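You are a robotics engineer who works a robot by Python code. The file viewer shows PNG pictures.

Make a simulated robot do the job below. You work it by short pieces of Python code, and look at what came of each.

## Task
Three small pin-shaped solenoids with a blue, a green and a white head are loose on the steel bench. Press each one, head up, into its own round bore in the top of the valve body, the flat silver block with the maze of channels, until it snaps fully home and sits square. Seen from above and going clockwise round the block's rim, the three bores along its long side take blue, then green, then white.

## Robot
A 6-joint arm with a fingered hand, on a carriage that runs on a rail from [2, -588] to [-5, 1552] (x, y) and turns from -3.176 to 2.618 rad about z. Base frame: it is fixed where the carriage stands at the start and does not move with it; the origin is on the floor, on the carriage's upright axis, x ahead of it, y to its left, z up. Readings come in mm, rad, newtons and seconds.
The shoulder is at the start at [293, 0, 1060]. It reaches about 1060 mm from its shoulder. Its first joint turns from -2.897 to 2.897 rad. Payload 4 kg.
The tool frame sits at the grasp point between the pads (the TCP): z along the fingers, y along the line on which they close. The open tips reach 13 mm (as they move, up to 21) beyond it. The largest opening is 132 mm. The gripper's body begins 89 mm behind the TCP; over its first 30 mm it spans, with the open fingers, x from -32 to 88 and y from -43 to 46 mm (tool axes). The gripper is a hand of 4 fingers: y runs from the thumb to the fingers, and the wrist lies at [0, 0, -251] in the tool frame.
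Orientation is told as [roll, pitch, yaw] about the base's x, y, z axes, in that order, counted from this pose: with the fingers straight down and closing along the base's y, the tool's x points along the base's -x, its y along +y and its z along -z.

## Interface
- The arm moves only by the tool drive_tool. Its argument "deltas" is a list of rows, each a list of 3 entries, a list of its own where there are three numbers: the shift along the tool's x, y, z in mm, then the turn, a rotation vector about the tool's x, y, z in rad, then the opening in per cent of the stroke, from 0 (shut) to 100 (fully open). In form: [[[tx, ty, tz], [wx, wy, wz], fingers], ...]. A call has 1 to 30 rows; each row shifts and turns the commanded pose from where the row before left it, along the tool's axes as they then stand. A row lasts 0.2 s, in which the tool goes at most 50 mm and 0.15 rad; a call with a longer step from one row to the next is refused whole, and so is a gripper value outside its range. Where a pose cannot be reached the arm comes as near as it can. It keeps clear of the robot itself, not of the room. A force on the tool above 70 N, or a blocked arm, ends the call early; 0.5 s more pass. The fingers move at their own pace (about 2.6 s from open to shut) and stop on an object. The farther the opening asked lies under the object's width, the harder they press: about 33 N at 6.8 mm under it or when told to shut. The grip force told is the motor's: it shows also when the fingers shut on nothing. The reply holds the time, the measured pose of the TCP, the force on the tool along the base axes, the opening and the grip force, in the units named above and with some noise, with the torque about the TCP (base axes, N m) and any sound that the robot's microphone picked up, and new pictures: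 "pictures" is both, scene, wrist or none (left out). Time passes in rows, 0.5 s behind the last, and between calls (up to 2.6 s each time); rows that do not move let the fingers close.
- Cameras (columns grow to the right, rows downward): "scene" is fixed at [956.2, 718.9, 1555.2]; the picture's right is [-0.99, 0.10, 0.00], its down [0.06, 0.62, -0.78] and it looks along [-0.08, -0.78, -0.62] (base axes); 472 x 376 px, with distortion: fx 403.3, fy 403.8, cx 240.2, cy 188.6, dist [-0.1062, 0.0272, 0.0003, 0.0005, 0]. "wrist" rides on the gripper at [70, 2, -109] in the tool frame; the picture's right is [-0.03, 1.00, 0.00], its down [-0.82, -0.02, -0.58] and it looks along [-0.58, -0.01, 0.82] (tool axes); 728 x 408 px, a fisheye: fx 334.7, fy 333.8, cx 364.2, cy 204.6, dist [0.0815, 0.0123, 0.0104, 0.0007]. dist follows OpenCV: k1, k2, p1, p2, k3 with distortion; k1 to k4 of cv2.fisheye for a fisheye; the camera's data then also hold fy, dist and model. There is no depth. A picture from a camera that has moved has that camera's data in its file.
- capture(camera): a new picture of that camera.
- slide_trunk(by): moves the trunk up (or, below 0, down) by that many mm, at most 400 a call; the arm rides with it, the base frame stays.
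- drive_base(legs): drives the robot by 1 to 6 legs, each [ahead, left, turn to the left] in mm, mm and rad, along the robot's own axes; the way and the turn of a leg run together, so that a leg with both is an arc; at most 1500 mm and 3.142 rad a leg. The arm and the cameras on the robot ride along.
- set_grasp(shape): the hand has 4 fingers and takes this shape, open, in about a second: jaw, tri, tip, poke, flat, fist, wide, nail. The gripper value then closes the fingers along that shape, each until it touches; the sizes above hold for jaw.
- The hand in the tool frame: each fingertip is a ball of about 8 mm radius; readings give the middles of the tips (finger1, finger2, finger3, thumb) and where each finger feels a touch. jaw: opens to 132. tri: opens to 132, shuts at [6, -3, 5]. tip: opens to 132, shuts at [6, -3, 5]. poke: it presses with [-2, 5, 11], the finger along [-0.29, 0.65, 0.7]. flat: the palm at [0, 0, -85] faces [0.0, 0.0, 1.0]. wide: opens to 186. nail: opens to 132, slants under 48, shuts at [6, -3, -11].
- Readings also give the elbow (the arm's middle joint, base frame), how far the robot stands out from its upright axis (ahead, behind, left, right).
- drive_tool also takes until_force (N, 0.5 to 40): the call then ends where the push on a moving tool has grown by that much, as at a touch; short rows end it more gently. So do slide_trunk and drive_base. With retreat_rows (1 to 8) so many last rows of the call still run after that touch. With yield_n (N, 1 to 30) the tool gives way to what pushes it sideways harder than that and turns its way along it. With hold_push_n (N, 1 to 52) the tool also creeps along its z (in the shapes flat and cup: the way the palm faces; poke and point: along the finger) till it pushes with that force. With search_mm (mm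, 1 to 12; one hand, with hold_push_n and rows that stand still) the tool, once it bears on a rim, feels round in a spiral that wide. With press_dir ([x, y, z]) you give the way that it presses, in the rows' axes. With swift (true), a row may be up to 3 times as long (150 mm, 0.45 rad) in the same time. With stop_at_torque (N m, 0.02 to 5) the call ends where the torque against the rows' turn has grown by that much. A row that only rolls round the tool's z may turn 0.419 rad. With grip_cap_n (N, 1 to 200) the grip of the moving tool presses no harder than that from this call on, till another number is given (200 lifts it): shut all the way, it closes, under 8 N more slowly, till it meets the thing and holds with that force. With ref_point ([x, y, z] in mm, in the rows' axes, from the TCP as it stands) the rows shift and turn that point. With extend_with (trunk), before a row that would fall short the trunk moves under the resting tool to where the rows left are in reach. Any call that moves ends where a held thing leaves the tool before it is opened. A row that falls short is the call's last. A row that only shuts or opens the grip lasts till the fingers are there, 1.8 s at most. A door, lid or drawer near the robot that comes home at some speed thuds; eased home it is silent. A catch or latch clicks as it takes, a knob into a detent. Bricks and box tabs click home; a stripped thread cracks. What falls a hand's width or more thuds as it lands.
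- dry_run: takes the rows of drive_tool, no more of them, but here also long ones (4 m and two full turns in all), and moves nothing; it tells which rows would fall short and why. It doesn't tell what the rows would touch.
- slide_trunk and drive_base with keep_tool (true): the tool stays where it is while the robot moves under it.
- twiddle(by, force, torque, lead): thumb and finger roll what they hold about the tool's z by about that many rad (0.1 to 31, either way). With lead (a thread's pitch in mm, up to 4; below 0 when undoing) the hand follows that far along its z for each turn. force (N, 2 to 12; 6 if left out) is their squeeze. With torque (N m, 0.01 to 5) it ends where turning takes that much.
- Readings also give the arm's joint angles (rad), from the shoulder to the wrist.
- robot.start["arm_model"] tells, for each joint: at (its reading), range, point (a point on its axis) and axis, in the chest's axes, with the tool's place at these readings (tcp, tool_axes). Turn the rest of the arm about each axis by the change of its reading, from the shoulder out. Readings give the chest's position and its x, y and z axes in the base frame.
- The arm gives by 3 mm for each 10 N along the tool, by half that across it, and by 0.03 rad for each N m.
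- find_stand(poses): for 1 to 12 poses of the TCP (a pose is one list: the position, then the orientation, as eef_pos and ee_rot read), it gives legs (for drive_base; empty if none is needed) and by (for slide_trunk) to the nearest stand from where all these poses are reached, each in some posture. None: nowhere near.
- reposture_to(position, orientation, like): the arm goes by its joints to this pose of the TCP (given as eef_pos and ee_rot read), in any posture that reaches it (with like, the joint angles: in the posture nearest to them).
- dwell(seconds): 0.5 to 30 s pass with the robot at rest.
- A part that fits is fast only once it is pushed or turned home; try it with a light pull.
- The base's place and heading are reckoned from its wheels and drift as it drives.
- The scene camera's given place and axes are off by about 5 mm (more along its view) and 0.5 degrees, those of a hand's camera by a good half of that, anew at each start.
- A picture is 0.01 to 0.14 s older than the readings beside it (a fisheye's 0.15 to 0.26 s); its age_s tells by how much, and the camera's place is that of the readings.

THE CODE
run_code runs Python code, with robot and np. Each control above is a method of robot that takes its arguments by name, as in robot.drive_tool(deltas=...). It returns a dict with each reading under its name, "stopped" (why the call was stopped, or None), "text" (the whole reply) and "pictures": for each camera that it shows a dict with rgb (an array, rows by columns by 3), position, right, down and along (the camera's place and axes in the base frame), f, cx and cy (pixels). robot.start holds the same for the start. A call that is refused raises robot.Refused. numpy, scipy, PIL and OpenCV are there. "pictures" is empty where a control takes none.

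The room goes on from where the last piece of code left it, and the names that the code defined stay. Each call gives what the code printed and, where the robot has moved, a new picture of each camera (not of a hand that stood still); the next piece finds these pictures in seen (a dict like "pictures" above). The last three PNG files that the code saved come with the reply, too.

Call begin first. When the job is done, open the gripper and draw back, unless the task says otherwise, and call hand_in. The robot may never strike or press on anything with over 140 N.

Request:
begin()

```text
The code runs in /workdir/runs/start0.
t: 0.0
eef_pos: [439.9, -314.1, 1147.7]
ee_rot: [-0.001, 0.0, 0.0]
ft_force: [0.2, 0.6, -0.2]
ft_torque: [0.04, 0.0, 0.0]
grip_width: 132.0
finger_force: 0.1
shape: jaw
fingertips: [[17.3, 73.7, 5.7], [-18.3, 74.8, 4.8], [-18.5, -74.2, 5.4], [18.0, -73.7, 4.4]]
joint angles: [1.134, -0.143, 0.0, 2.051, 0.0, 1.236, -2.705]
elbow: [286.5, 18.9, 1485.9]
trunk travel left (down, up): [-375.0, 253.0]
robot x, y, heading: [2.7, 0.3, -0.002]
stands out: [494.0, 300.0, 1783.0, 818.0]
chest position: [293.4, 0.9, 1059.2]
chest axes: [[1.0, 0.0, 0.0], [0.0, 1.0, 0.0], [0.0, 0.0, 1.0]]
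at 0 s; pictures: scene, wrist
```

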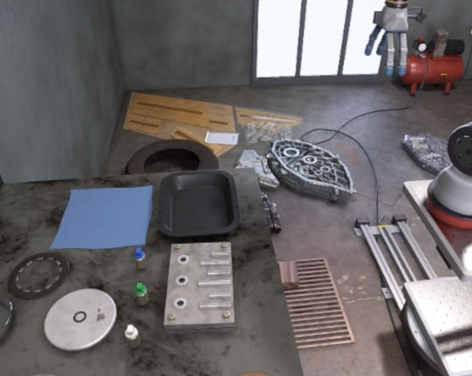

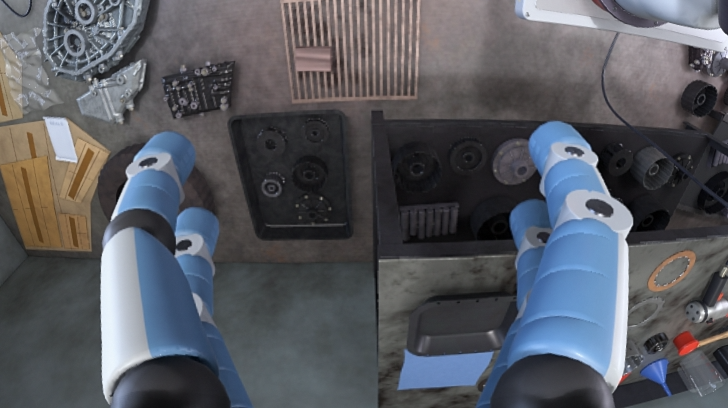

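```python
import cv2, json
from PIL import Image
s=robot.start
for k,v in s.items():
    if k!='pictures': print(k, v if k!='text' else '')
for c,p in s['pictures'].items():
    print(c,{k:(v if k!='rgb' else v.shape) for k,v in p.items()})
im=s['pictures']['scene']['rgb']
Image.fromarray(im[180:376,0:300]).resize((1500,980),Image.BICUBIC).save('a.png')
```

```text
stopped None
text 
t 0.0
eef_pos [439.9, -314.1, 1147.7]
ee_rot [-0.001, 0.0, 0.0]
ft_force [0.2, 0.6, -0.2]
ft_torque [0.04, 0.0, 0.0]
grip_width 132.0
finger_force 0.1
shape jaw
fingertips [[17.3, 73.7, 5.7], [-18.3, 74.8, 4.8], [-18.5, -74.2, 5.4], [18.0, -73.7, 4.4]]
joint angles [1.134, -0.143, 0.0, 2.051, 0.0, 1.236, -2.705]
elbow [286.5, 18.9, 1485.9]
trunk travel left (down, up) [-375.0, 253.0]
robot x, y, heading [2.7, 0.3, -0.002]
stands out [494.0, 300.0, 1783.0, 818.0]
chest position [293.4, 0.9, 1059.2]
chest axes [[1.0, 0.0, 0.0], [0.0, 1.0, 0.0], [0.0, 0.0, 1.0]]
arm_model {'at': [1.13394, -0.14364, 0.0, 2.05041, 0.0, 1.23482, -2.70474], 'range': [[-2.86234, 2.86234], [-1.46608, 2.05949], [0.0, 0.0], [0.03491, 2.56563], [-2.86234, 2.86234], [-2.00713, 2.00713], [-3.00197, 3.00197]], 'point': [[0.0, 0.0, -162.5], [0.0, 0.0, 0.0], [-7.7, 16.5, 125.9], [-8.9, 19.1, 425.4], [44.7, -95.8, 423.5], [146.9, -314.5, 339.2], [146.9, -314.5, 269.2]], 'axis': [[0.0, 0.0, -1.0], [0.9061, 0.4231, 0.0], [0.0, 0.0, 0.0], [0.9061, 0.4231, 0.0], [0.3995, -0.8554, -0.3296], [0.9061, 0.4232, -0.0001], [-0.0001, 0.0, -1.0]], 'slides': [False, False, False, False, False, False, False], 'tcp': [146.9, -314.5, 87.9], 'tool_axes': [[-1.0, 0.0, 0.0001], [0.0, 1.0, 0.0], [-0.0001, 0.0, -1.0]]}
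scene {'position': array([ 956.2,  718.9, 1555.2]), 'right': array([-0.9947,  0.1028,  0.    ]), 'down': array([ 0.064 ,  0.6193, -0.7825]), 'along': array([-0.0805, -0.7784, -0.6226]), 'f': 403.3, 'cx': 240.2, 'cy': 188.6, 'fy': 403.8, 'dist': array([-0.1062,  0.0272,  0.0003,  0.0005,  0.    ]), 'model': 'radial', 'age_s': 0.114, 'rgb': (376, 472, 3)}
wrist {'position': array([ 371.8, -312.8, 1257.6]), 'right': array([ 2.450e-02,  9.997e-01, -7.000e-04]), 'down': array([ 0.8154, -0.0195,  0.5785]), 'along': array([ 0.5784, -0.0149, -0.8157]), 'f': 334.7, 'cx': 364.2, 'cy': 204.6, 'fy': 333.8, 'dist': array([0.0815, 0.0123, 0.0104, 0.0007]), 'model': 'fisheye', 'age_s': 0.194, 'rgb': (408, 728, 3)}
at 0 s; pictures: a.png
```

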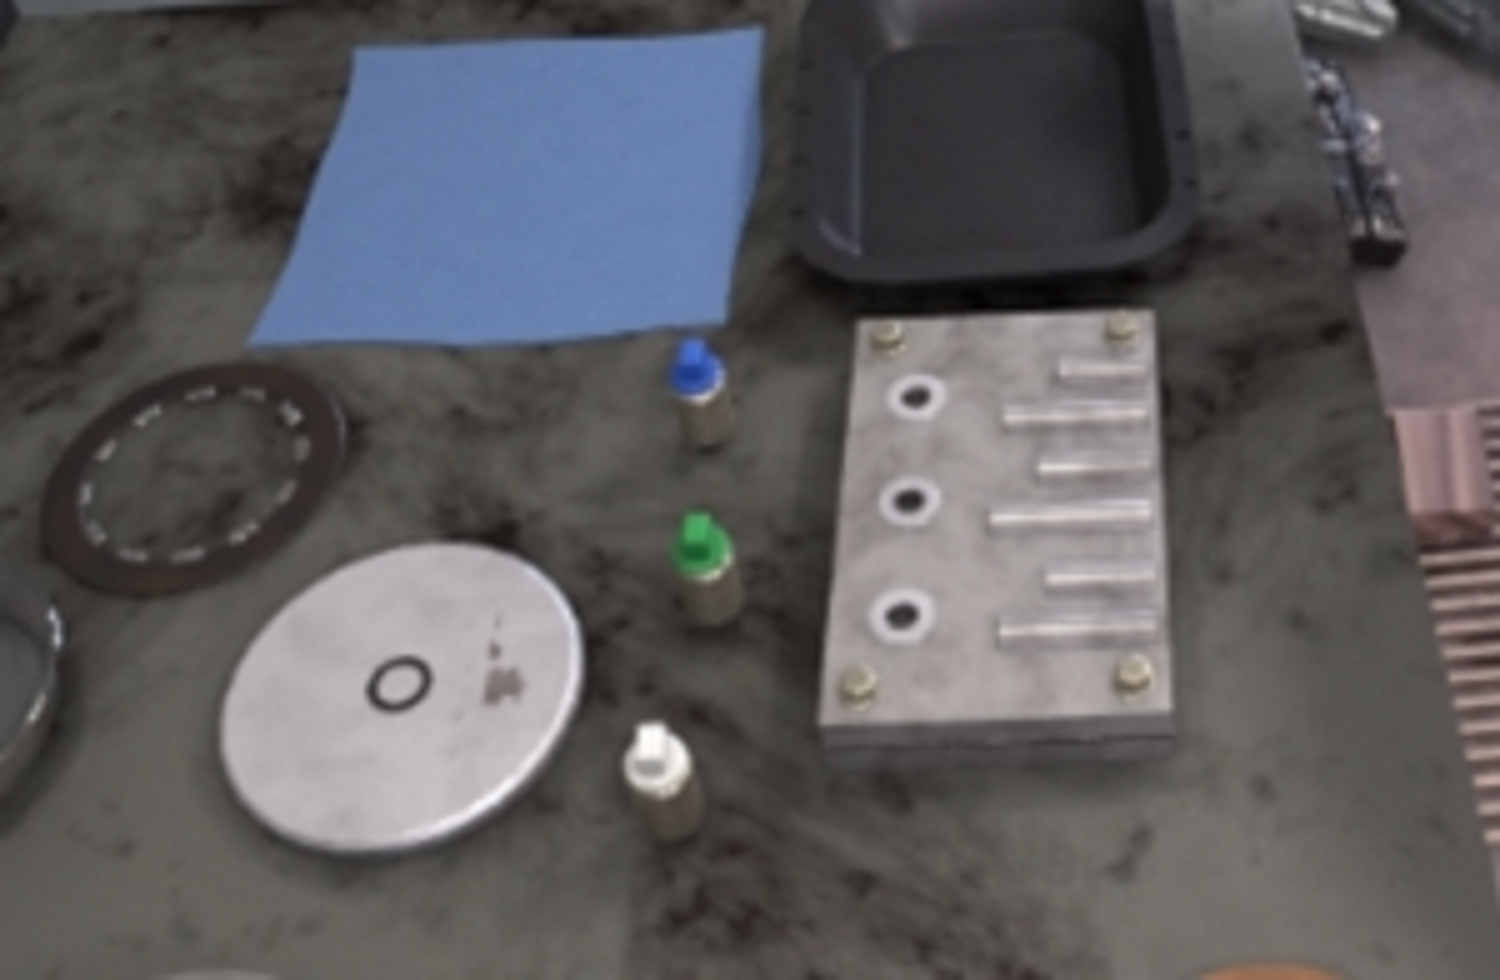

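```python
from scipy.spatial.transform import Rotation as Rot
def ray(p,u,v):
    K=np.array([[p['f'],0,p['cx']],[0,p.get('fy',p['f']),p['cy']],[0,0,1.]])
    pt=np.array([[[u,v]]],float)
    if p['model']=='fisheye': q=cv2.fisheye.undistortPoints(pt,K,np.array(p['dist'],float))[0,0]
    else: q=cv2.undistortPoints(pt,K,np.array(p['dist'],float))[0,0]
    d=q[0]*np.array(p['right'])+q[1]*np.array(p['down'])+np.array(p['along'])
    return np.array(p['position'],float),d/np.linalg.norm(d)
def proj(p,X):
    K=np.array([[p['f'],0,p['cx']],[0,p.get('fy',p['f']),p['cy']],[0,0,1.]])
    X=np.atleast_2d(np.array(X,float))-np.array(p['position'])
    C=np.stack([X@p['right'],X@p['down'],X@p['along']],1)
    if p['model']=='fisheye': q=cv2.fisheye.projectPoints(C[None],np.zeros(3),np.zeros(3),K,np.array(p['dist'],float))[0]
    else: q=cv2.projectPoints(C,np.zeros(3),np.zeros(3),K,np.array(p['dist'],float))[0]
    return q.reshape(-1,2)
def onz(p,u,v,z):
    o,d=ray(p,u,v); return o+d*(z-o[2])/d[2]
def tri(obs):
    A=np.zeros((3,3));b=np.zeros(3);rs=[]
    for p,u,v in obs:
        o,d=ray(p,u,v);M=np.eye(3)-np.outer(d,d);A+=M;b+=M@o;rs.append((o,M))
    X=np.linalg.solve(A,b)
    return X,[round(float(np.linalg.norm(M@(X-o))),1) for o,M in rs]
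np.set_printoptions(precision=2,suppress=True)
S0=s['pictures']['scene'];W0=s['pictures']['wrist']
print(tri([(S0,152.5,185.5),(W0,406,350)]))
print(tri([(S0,71,189.5),(W0,398.5,389.5)]))
Image.fromarray(W0['rgb'][204:408,364:728]).resize((1456,816),Image.BICUBIC).save('a.png')
```

```text
(array([1116.63, -229.03,  829.38]), [0.4, 0.4])
(array([1357.17, -235.42,  828.42]), [0.9, 0.9])
at 0 s; pictures: a.png
```

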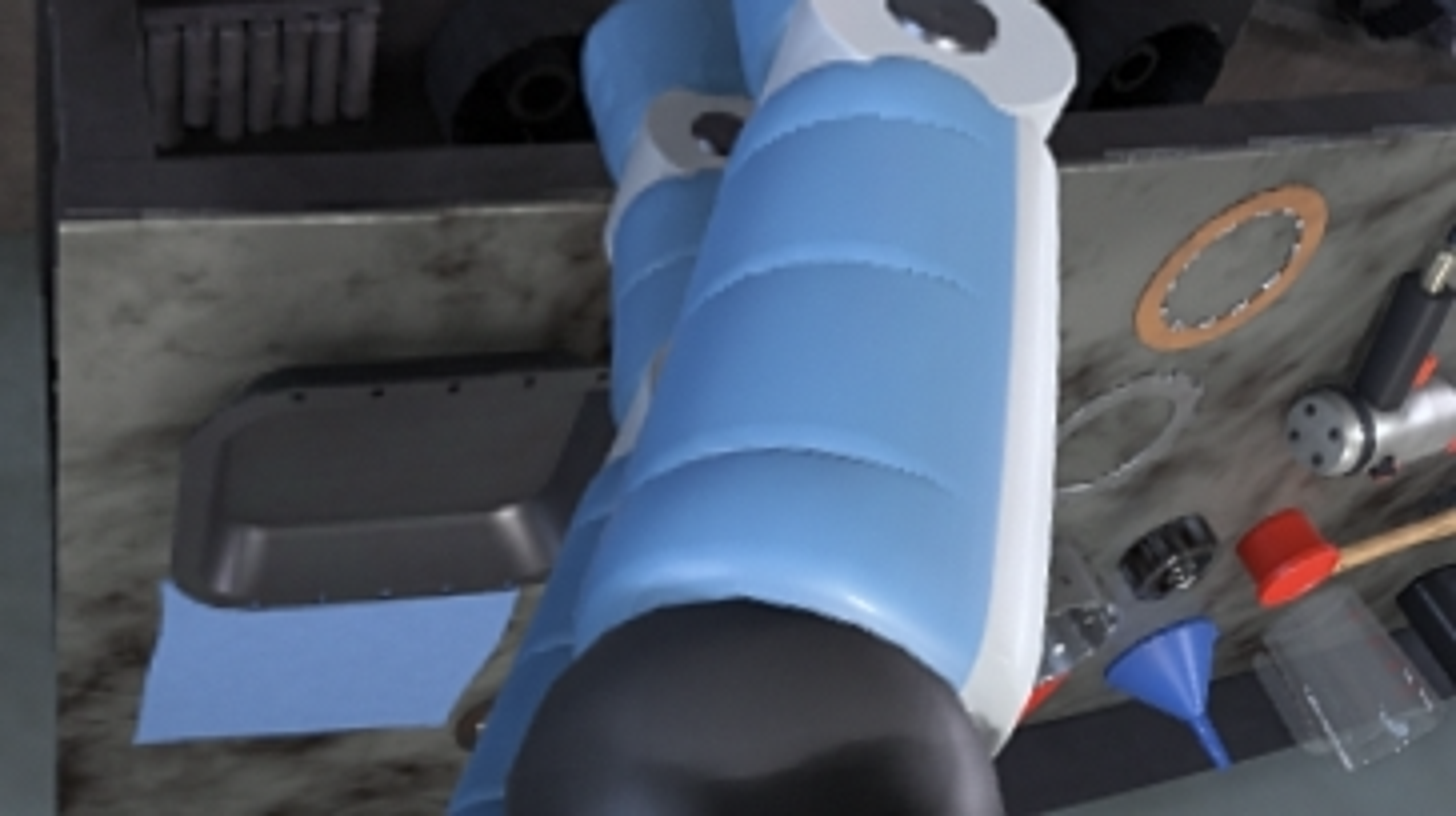

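```python
def sp(x,y): return (x/5-0.4,180+y/5-0.4)
for n,(x,y),z in [('blue base',(708,432),828),('green base',(712,608),828),('white base',(672,822),828),
  ('blue top',(692,346),885),('green top',(697,522),885),('white top',(652,732),885),
  ('b1',(916,397),865),('b2',(910,501),865),('b3',(902,615),865),
  ('c',(858,320),865),('c',(1153,311),865),('c',(1173,710),865),('c',(820,724),865),('cb',(826,768),828),('cb',(1173,755),828),('edge',(1380,400),828)]:
    print(n,onz(S0,*sp(x,y),z))
print(robot.find_stand(poses=[[1050,150,900,0,0,0],[1050,330,900,0,0,0],[970,150,1000,0,0,0],[970,330,1000,0,0,0]]))
```

```text
blue base [1124.05   76.4   828.  ]
green base [1114.26  177.28  828.  ]
white base [1122.52  279.59  828.  ]
blue top [1122.41   74.78  885.  ]
green top [1111.52  175.69  885.  ]
white top [1120.46  275.18  885.  ]
b1 [1022.59   97.    865.  ]
b2 [1024.94  156.41  865.  ]
b3 [1027.93  215.3   865.  ]
c [1050.17   46.12  865.  ]
c [911.19  54.05 865.  ]
c [921.69 270.62 865.  ]
c [1059.65  263.89  865.  ]
cb [1062.04  260.34  828.  ]
cb [921.79 267.6  828.  ]
edge [806.27  87.95 828.  ]
{'stopped': None, 'text': 'legs: None\nby: None', 'legs': None, 'by': None, 'pictures': {}}
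at 0 s; pictures: scene, wrist
```

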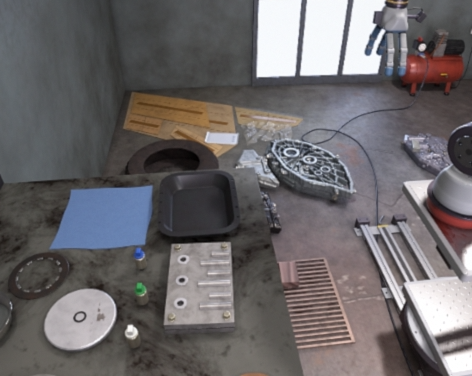

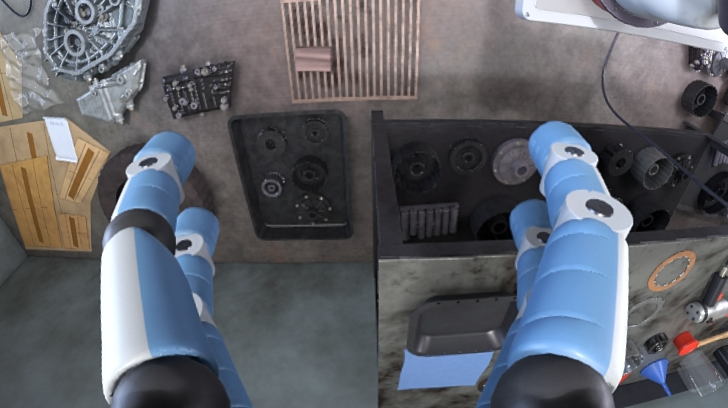

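```python
for P in [[1025,156,900,0,0,0],[1025,156,1000,0,0,0],[1060,156,900,0,0,0],[1090,156,900,0,0,0],[1122,176,870,0,0,0],[1122,176,870,0,-0.1,0],[1122,176,870,0,-0.2,0],[1122,176,870,0,-0.3,0],[1122,176,870,0,-0.5,0]]:
    r=robot.find_stand(poses=[P]);print(P,r['text'].replace('\n',' '))
```

```text
[1025, 156, 900, 0, 0, 0] legs: [[-0.3, 78.2, 0.0]] by: 0.0
[1025, 156, 1000, 0, 0, 0] legs: [[-0.3, 78.2, 0.0]] by: 0.0
[1060, 156, 900, 0, 0, 0] legs: None by: None
[1090, 156, 900, 0, 0, 0] legs: None by: None
[1122, 176, 870, 0, 0, 0] legs: None by: None
[1122, 176, 870, 0, -0.1, 0] legs: None by: None
[1122, 176, 870, 0, -0.2, 0] legs: None by: None
[1122, 176, 870, 0, -0.3, 0] legs: [[-0.3, 78.2, 0.0]] by: -100.0
[1122, 176, 870, 0, -0.5, 0] legs: [[-0.3, 78.2, 0.0]] by: -100.0
at 0 s; pictures: scene, wrist
```

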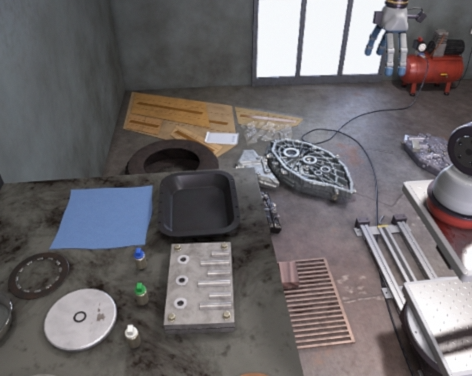

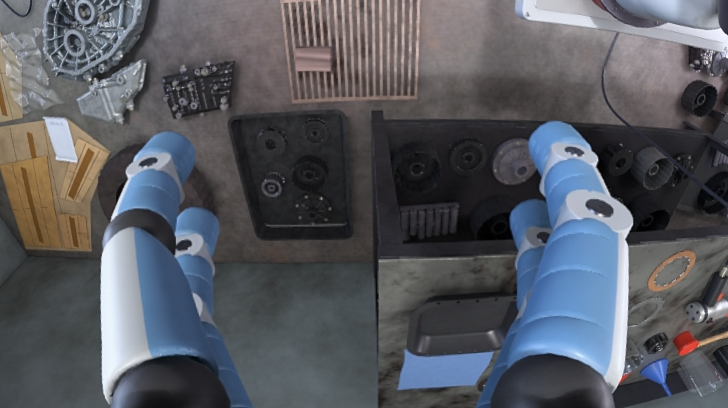

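```python
R0=np.diag([-1.,1,-1])
def Rof(rpy): return Rot.from_euler('xyz',rpy).as_matrix()@R0
def rpyof(R): return Rot.from_matrix(R@R0.T).as_euler('xyz')
last=robot.start; G=100
def upd(r):
    global last
    if 'eef_pos' in r: last=r
    return r
def show(r,keys=('t','stopped','eef_pos','ee_rot','ft_force','ft_torque','grip_width','finger_force')):
    print({k:r.get(k) for k in keys})
def pose(): return np.array(last['eef_pos'],float),Rof(last['ee_rot'])
def rows_to(p,R,g=None,step=30,astep=0.1,start=None):
    p0,Rc=pose() if start is None else start
    g=G if g is None else g
    p=np.array(p,float); w=Rot.from_matrix(Rc.T@R).as_rotvec()
    n=max(1,int(np.ceil(max(np.linalg.norm(p-p0)/step,np.linalg.norm(w)/astep))))
    rows=[];d=(p-p0)/n
    for i in range(n):
        rows.append([(Rc.T@d).tolist(),(w/n).tolist(),g]);Rc=Rc@Rot.from_rotvec(w/n).as_matrix()
    return rows
def drive(rows,**kw):
    return upd(robot.drive_tool(deltas=rows,**kw))
def goto(p,R,g=None,step=30,astep=0.1,**kw):
    global G
    if g is not None: G=g
    rows=rows_to(p,R,G,step,astep)
    while rows:
        r=drive(rows[:30],**kw);rows=rows[30:]
        if r['stopped']: print('STOP',r['stopped']);break
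    return r
def grip(g,n=1,**kw):
    global G
    G=g
    return drive([[[0,0,0],[0,0,0],g]]*n,**kw)
def cap(c='wrist'):
    r=robot.capture(camera=c);return r['pictures'][c]
ims=[]
for sh in ['tri','tip']:
    r=upd(robot.set_grasp(shape=sh));print(r['text'])
    r=grip(15,2);print(r['text'])
    upd(robot.dwell(seconds=1))
    w=cap();sc=cap('scene')
    ims.append(np.hstack([w['rgb'],cv2.resize(sc['rgb'][0:102,345:447],(408,408),interpolation=cv2.INTER_CUBIC)]))
Image.fromarray(np.vstack(ims)).save('a.png')
```

```text
t: 0.9
eef_pos: [439.9, -314.1, 1147.8]
ee_rot: [-0.001, 0.0, 0.0]
ft_force: [0.3, -0.3, 0.4]
ft_torque: [-0.03, 0.02, -0.02]
grip_width: 132.0
finger_force: 0.0
shape: tri
fingertips: [[17.3, 73.7, 5.7], [-18.3, 74.8, 4.8], [-18.5, -74.2, 5.4], [18.0, -73.7, 4.4]]
joint angles: [1.134, -0.143, 0.0, 2.051, 0.0, 1.236, -2.705]
elbow: [286.5, 18.9, 1485.9]
trunk travel left (down, up): [-375.0, 253.0]
robot x, y, heading: [2.7, 0.3, -0.002]
stands out: [494.0, 300.0, 1783.0, 818.0]
chest position: [293.4, 0.9, 1059.2]
chest axes: [[1.0, 0.0, 0.0], [0.0, 1.0, 0.0], [0.0, 0.0, 1.0]]
t: 4.0
eef_pos: [439.9, -314.1, 1147.8]
ee_rot: [-0.001, 0.0, 0.0]
ft_force: [0.3, -0.7, -0.6]
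mean force: [0.05, 0.05, -0.09]
ft_torque: [-0.03, 0.0, 0.04]
grip_width: 18.7
finger_force: 0.0
shape: tri
fingertips: [[18.1, 16.5, 5.6], [-18.0, 17.2, 5.0], [-18.4, -16.6, 5.3], [18.5, -18.3, 5.0]]
joint angles: [1.134, -0.143, 0.0, 2.051, 0.0, 1.236, -2.705]
elbow: [286.5, 18.9, 1485.9]
joints allow a turn about the tool's z of: [5.585, -0.175]
trunk travel left (down, up): [-375.0, 253.0]
robot x, y, heading: [2.7, 0.3, -0.002]
stands out: [494.0, 300.0, 1783.0, 818.0]
chest position: [293.4, 0.9, 1059.2]
chest axes: [[1.0, 0.0, 0.0], [0.0, 1.0, 0.0], [0.0, 0.0, 1.0]]
t: 5.9
eef_pos: [439.9, -314.1, 1147.8]
ee_rot: [-0.001, 0.0, 0.0]
ft_force: [-0.2, 0.1, 1.0]
ft_torque: [0.03, 0.03, 0.0]
grip_width: 122.4
finger_force: 0.0
shape: tip
fingertips: [[19.1, 73.3, 4.9], [-18.3, 73.1, 5.7], [-17.6, -73.2, 5.2], [17.7, -73.1, 5.0]]
joint angles: [1.134, -0.143, 0.0, 2.051, 0.0, 1.236, -2.705]
elbow: [286.5, 18.9, 1485.9]
trunk travel left (down, up): [-375.0, 253.0]
robot x, y, heading: [2.7, 0.3, -0.002]
stands out: [494.0, 300.0, 1783.0, 818.0]
chest position: [293.4, 0.9, 1059.2]
chest axes: [[1.0, 0.0, 0.0], [0.0, 1.0, 0.0], [0.0, 0.0, 1.0]]
t: 8.6
eef_pos: [439.9, -314.1, 1147.8]
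ee_rot: [-0.001, 0.0, 0.0]
ft_force: [0.1, -0.6, 0.9]
mean force: [-0.31, 0.0, -0.04]
ft_torque: [0.0, 0.01, -0.01]
grip_width: 19.8
finger_force: 0.1
shape: tip
fingertips: [[18.8, 17.2, 4.2], [-17.9, 18.6, 4.8], [-17.7, -18.1, 5.4], [18.5, -18.2, 5.1]]
joint angles: [1.134, -0.143, 0.0, 2.051, 0.0, 1.236, -2.705]
elbow: [286.5, 18.9, 1485.9]
joints allow a turn about the tool's z of: [5.585, -0.175]
trunk travel left (down, up): [-375.0, 253.0]
robot x, y, heading: [2.7, 0.3, -0.002]
stands out: [494.0, 300.0, 1783.0, 818.0]
chest position: [293.4, 0.9, 1059.2]
chest axes: [[1.0, 0.0, 0.0], [0.0, 1.0, 0.0], [0.0, 0.0, 1.0]]
at 10 s; pictures: scene, wrist, a.png
```

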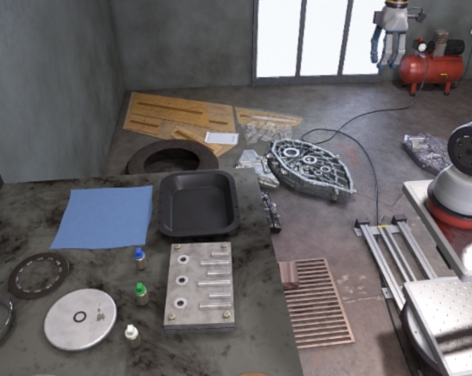

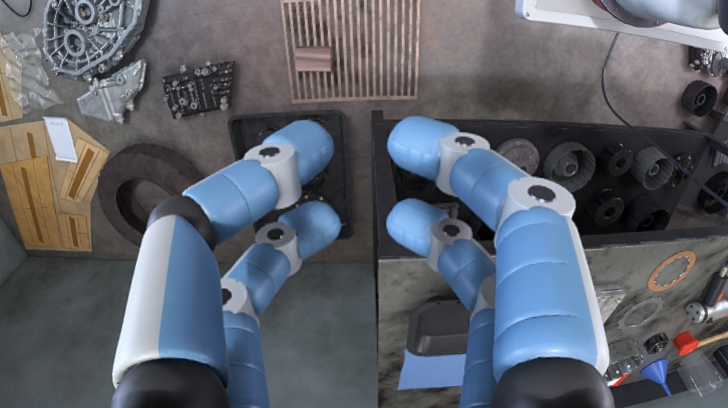

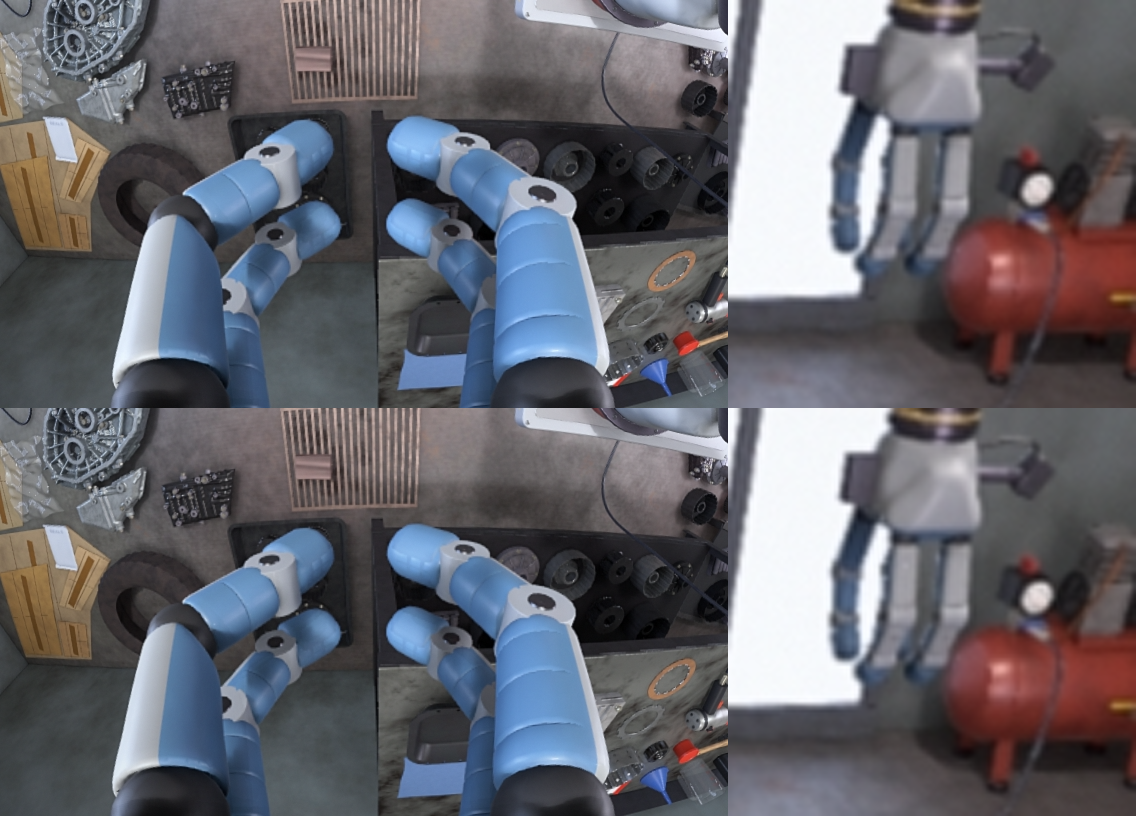

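```python
ims=[]
for sh in ['tip','tri']:
    r=upd(robot.set_grasp(shape=sh))
    for g in [12,8,4,0]:
        r=grip(g,3,grip_cap_n=200);print(sh,g,r['grip_width'],r['finger_force'],r['fingertips'])
    w=cap();sc=cap('scene')
    ims.append(np.hstack([w['rgb'],cv2.resize(sc['rgb'][0:102,345:447],(408,408),interpolation=cv2.INTER_CUBIC)]))
Image.fromarray(np.vstack(ims)).save('a.png')
```

```text
tip 12 15.7 0.0 [[17.3, 14.3, 5.1], [-17.8, 14.9, 5.1], [-18.3, -14.8, 4.7], [17.6, -15.8, 5.3]]
tip 8 11.9 0.0 [[18.2, 12.9, 4.8], [-18.1, 12.8, 4.9], [-17.4, -13.2, 4.9], [18.2, -13.4, 5.2]]
tip 4 4.7 0.0 [[18.0, 10.2, 5.2], [-18.1, 9.8, 5.0], [-19.2, -10.4, 5.7], [17.4, -10.4, 5.4]]
tip 0 0.0 33.4 [[18.6, 5.3, 4.0], [-17.8, 4.3, 4.0], [-16.9, -4.2, 4.0], [18.6, -3.7, 3.8]]
tri 12 14.7 0.0 [[18.2, 15.1, 5.0], [-18.2, 15.3, 4.8], [-17.6, -14.7, 5.0], [17.9, -16.5, 6.2]]
tri 8 9.7 0.1 [[18.0, 13.4, 5.6], [-18.6, 12.4, 5.0], [-17.5, -13.2, 5.2], [18.1, -13.2, 5.0]]
tri 4 4.7 0.1 [[18.0, 11.0, 5.5], [-17.6, 10.6, 4.5], [-17.8, -9.5, 4.7], [18.2, -11.2, 5.2]]
tri 0 0.0 33.1 [[18.2, 6.3, 4.6], [-18.1, 3.7, 3.4], [-18.6, -3.8, 4.0], [18.5, -2.5, 4.2]]
at 24 s; pictures: scene, wrist, a.png
```

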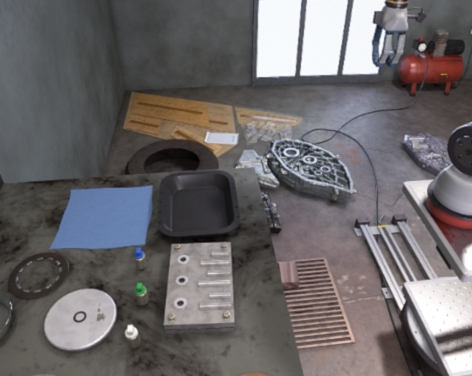

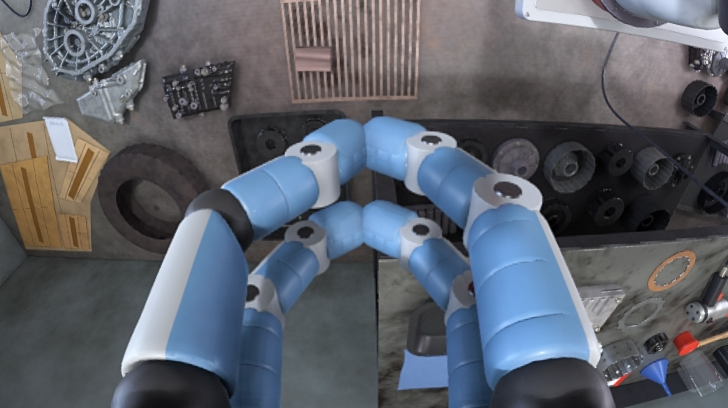

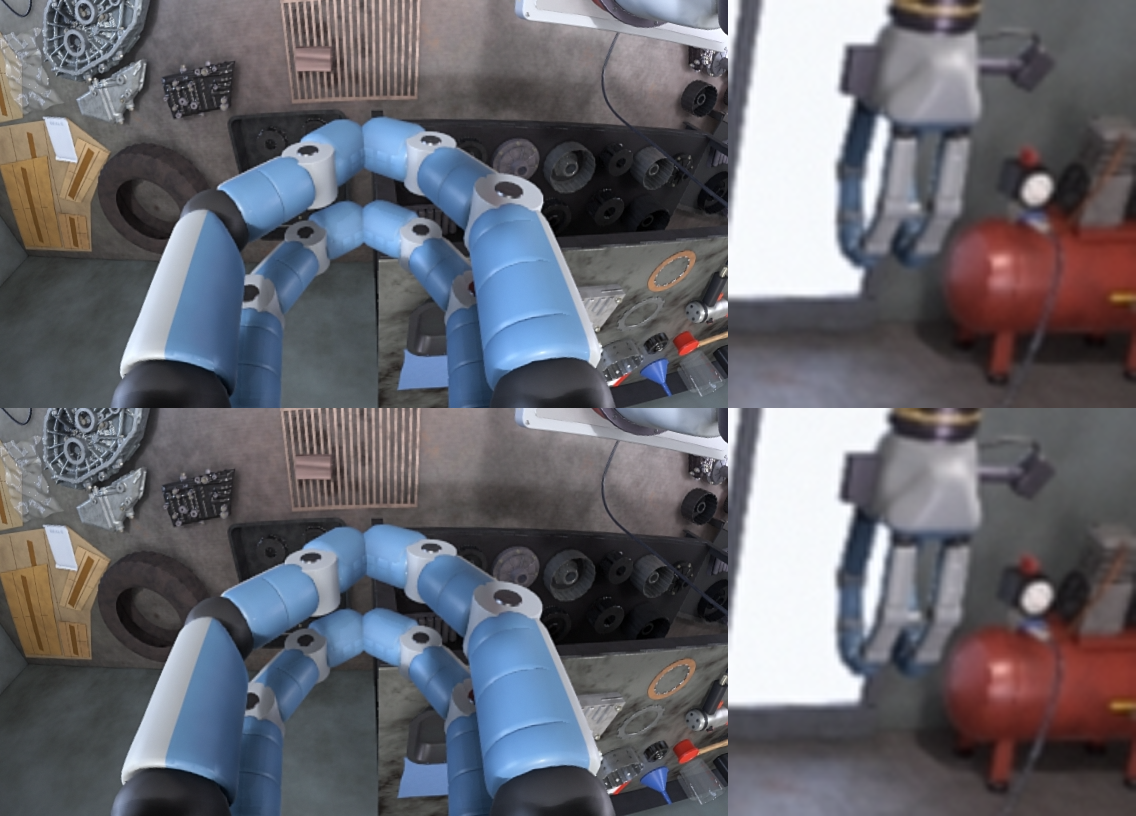

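```python
r=upd(robot.set_grasp(shape='jaw'));G=100
r=upd(robot.drive_base(legs=[[0,175,0]]));print(r['text'])
rows=rows_to([700,100,1147],Rof([0,0,0]),step=2000)
rows+=rows_to([960,175,1050],Rof([0,0,0]),step=2000,start=(np.array([700,100,1147.]),Rof([0,0,0])))
print(robot.dry_run(deltas=rows)['text'])
```

```text
t: 26.3
eef_pos: [440.3, -135.8, 1147.1]
ee_rot: [0.001, 0.0, 0.003]
ft_force: [0.4, 0.1, 0.0]
ft_torque: [0.0, -0.02, -0.02]
grip_width: 131.7
finger_force: 0.0
shape: jaw
fingertips: [[17.4, 74.3, 5.6], [-18.6, 74.3, 4.5], [-18.4, -74.2, 5.6], [17.8, -74.0, 5.5]]
joint angles: [1.134, -0.143, 0.0, 2.051, 0.0, 1.234, -2.705]
elbow: [285.2, 195.9, 1484.0]
trunk travel left (down, up): [-375.0, 253.0]
robot x, y, heading: [-2.1, 177.2, 0.001]
stands out: [494.0, 300.0, 1606.0, 994.0]
chest position: [292.0, 177.1, 1059.7]
chest axes: [[1.0, 0.0038, 0.0], [-0.0038, 1.0, 0.0], [0.0, 0.0, 1.0]]
every row is in reach
fingertips at the last pose, as now bent (base frame): [[942.0, 249.0, 1045.0], [978.0, 249.0, 1045.0], [978.0, 101.0, 1045.0], [942.0, 101.0, 1045.0]]
at 26 s; pictures: scene, wrist
```

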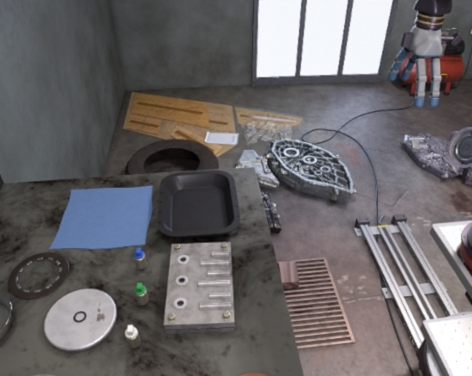

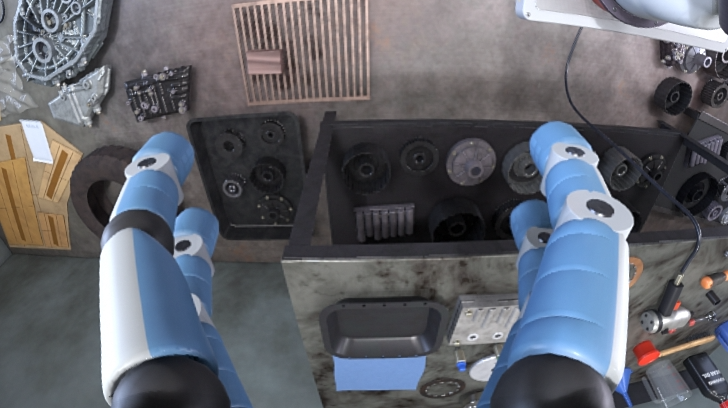

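```python
r=goto([700,100,1147],Rof([0,0,0]));show(r)
r=goto([980,175,1020],Rof([0,0,0]));show(r);print(r['joint angles'],r['chest position'])
upd(robot.dwell(seconds=0.6))
V={}
V['a']=cap()
Image.fromarray(V['a']['rgb'][60:330,184:544]).resize((1440,1080),Image.BICUBIC).save('a.png')
```

```text
{'t': 29.6, 'stopped': None, 'eef_pos': [699.7, 98.5, 1146.5], 'ee_rot': [0.001, 0.0, 0.003], 'ft_force': [-0.5, 0.1, -0.1], 'ft_torque': [-0.01, 0.02, -0.02], 'grip_width': 131.7, 'finger_force': 0.0}
{'t': 32.5, 'stopped': None, 'eef_pos': [977.9, 175.9, 1021.2], 'ee_rot': [-0.001, 0.003, -0.004], 'ft_force': [0.0, 0.2, -0.1], 'ft_torque': [-0.02, 0.01, -0.01], 'grip_width': 131.7, 'finger_force': 0.0}
[0.007, 0.74, 0.0, 1.133, 0.0, 1.272, -1.569] [292.9, 178.6, 1058.7]
at 33 s; pictures: scene, wrist, a.png
```

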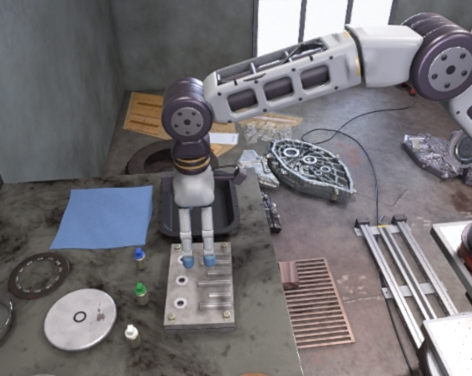

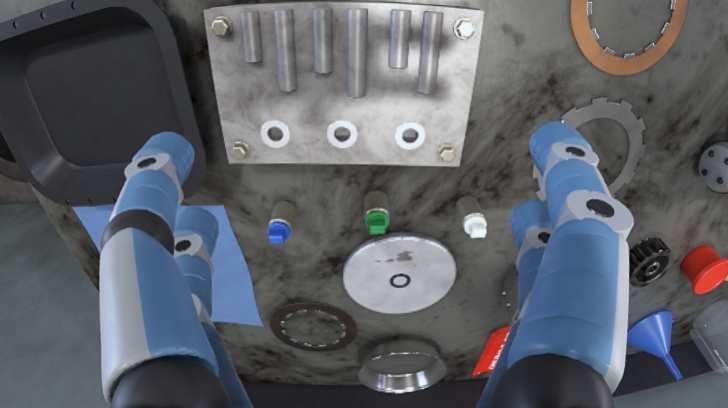

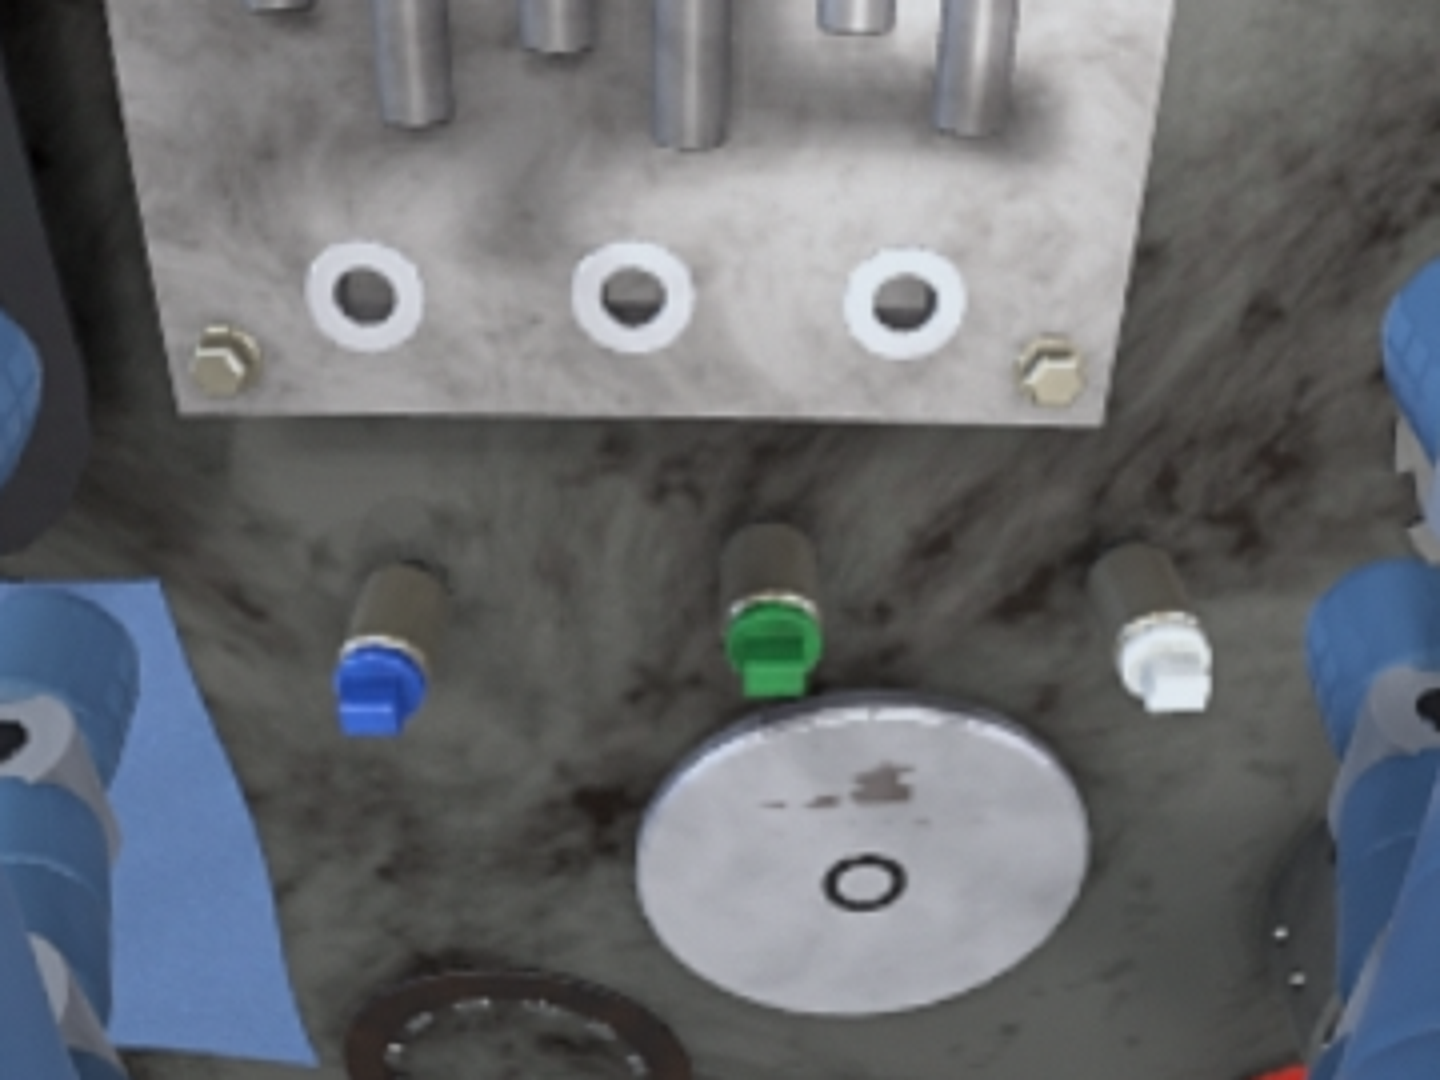

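```python
r=goto([1060,175,940],Rof([0,-0.55,0]),step=20);show(r);print(r['joint angles'],r['chest position'])
upd(robot.dwell(seconds=0.6))
V['b']=cap()
def crop(p,X,w=60,h=60,sc=8):
    u,v=proj(p,X)[0];u0=int(round(u-w/2));v0=int(round(v-h/2))
    im=cv2.copyMakeBorder(p['rgb'],200,200,200,200,cv2.BORDER_CONSTANT)[v0+200:v0+200+h,u0+200:u0+200+w]
    return cv2.resize(im,None,fx=sc,fy=sc,interpolation=cv2.INTER_CUBIC),(u0,v0)
pins={'blue':np.array([1124,76,828.]),'green':np.array([1114,177,828.]),'white':np.array([1122,279,828.])}
ims=[crop(V['b'],pins[k]+[0,0,30],70,120,7) for k in pins];print([i[1] for i in ims])
Image.fromarray(np.hstack([i[0] for i in ims])).save('a.png')
```

```text
{'t': 34.7, 'stopped': None, 'eef_pos': [1062.8, 175.7, 941.7], 'ee_rot': [-0.006, -0.555, 0.006], 'ft_force': [0.1, 0.5, 0.8], 'ft_torque': [0.0, 0.0, 0.0], 'grip_width': 131.7, 'finger_force': 0.1}
[0.009, 0.731, 0.0, 1.48, 0.002, 0.375, -1.583] [292.8, 178.6, 1058.8]
[(186, 60), (331, 44), (479, 54)]
at 35 s; pictures: scene, wrist, a.png
```

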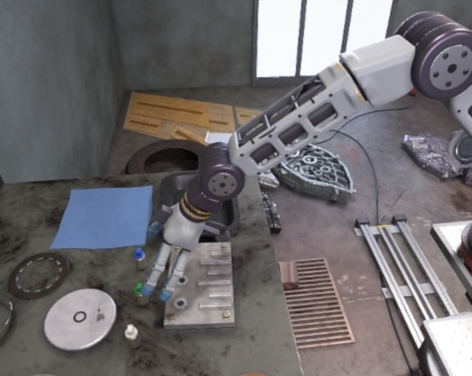

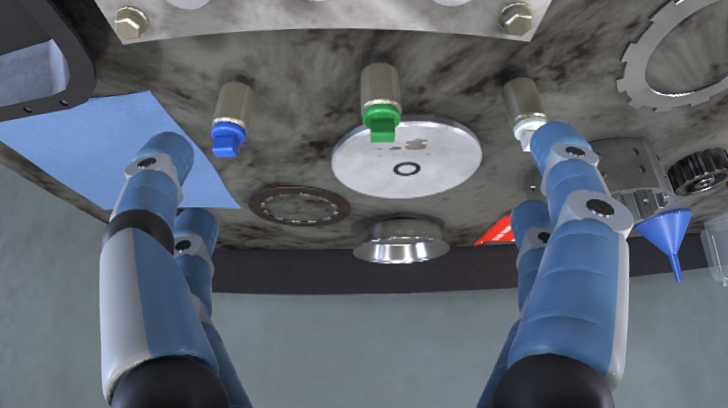

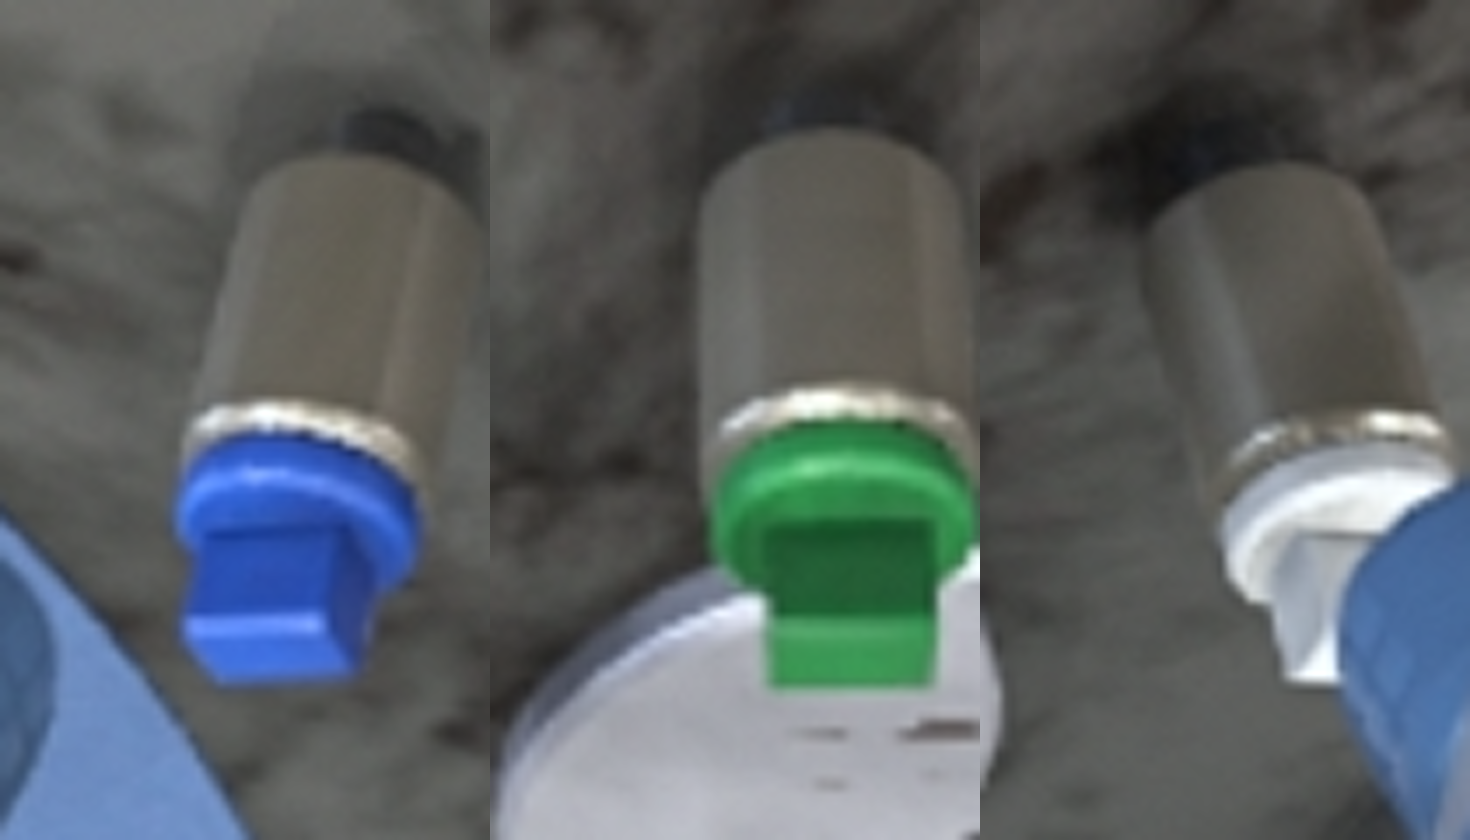

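```python
views=[('c',[1040,90,960],[0,-0.3,0]),('d',[1040,260,960],[0,-0.3,0]),('e',[1020,200,960],[0,-0.15,-0.6]),('f',[1020,130,960],[0,-0.15,0.6]),
('g',[1010,156,950],[0,0,0]),('h',[1020,140,975],[0.3,-0.2,0]),('i',[1020,200,975],[-0.3,-0.2,0]),('j',[1100,175,970],[0,-0.35,0]),('k',[960,160,960],[0,-0.3,0])]
P={}
for n,p,o in views:
    r=goto(p,Rof(o),step=25)
    r=upd(robot.dwell(seconds=0.6));V[n]=cap();P[n]=r
    print(n,r['eef_pos'],r['ee_rot'],r['joint angles'],r['ft_force'])
Image.fromarray(np.vstack([np.hstack([V[k]['rgb'] for k in row]) for row in ['cd','ef','gh','jk']])).save('a.png')
```

```text
c [1038.6, 89.2, 956.4] [0.005, -0.301, 0.002] [0.138, 0.777, 0.0, 1.269, 0.063, 0.799, -1.744] [-0.2, -0.9, 0.1]
d [1038.9, 257.9, 960.4] [-0.005, -0.291, -0.005] [-0.115, 0.777, 0.0, 1.26, -0.056, 0.815, -1.414] [-0.2, -0.1, 0.8]
e [1023.2, 202.2, 959.8] [0.001, -0.153, -0.599] [-0.059, 0.824, 0.0, 1.15, -0.106, 1.049, -0.86] [0.7, -0.8, -0.7]
f [1020.1, 130.0, 958.6] [0.003, -0.155, 0.598] [0.105, 0.82, 0.0, 1.157, 0.117, 1.049, -2.321] [0.6, -0.1, 0.2]
g [1009.5, 155.3, 951.3] [0.0, -0.001, 0.004] [0.035, 0.878, 0.0, 1.058, -0.002, 1.204, -1.607] [0.2, 0.3, 1.0]
h [1021.1, 139.5, 977.0] [0.295, -0.194, -0.003] [0.166, 0.794, 0.0, 1.194, 0.375, 1.042, -1.932] [0.2, 1.0, 0.3]
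i [1021.0, 200.2, 974.1] [-0.299, -0.204, 0.0] [-0.138, 0.785, 0.0, 1.22, -0.384, 1.012, -1.215] [-0.2, 0.1, -0.2]
j [1100.1, 175.6, 971.6] [0.0, -0.352, 0.007] [0.009, 0.883, 0.0, 1.035, 0.003, 0.873, -1.581] [0.5, 0.3, 0.4]
k [959.1, 157.8, 956.1] [0.006, -0.3, -0.004] [0.04, 0.588, 0.0, 1.627, 0.026, 0.63, -1.623] [0.9, 0.3, -0.5]
at 56 s; pictures: scene, wrist, a.png
```

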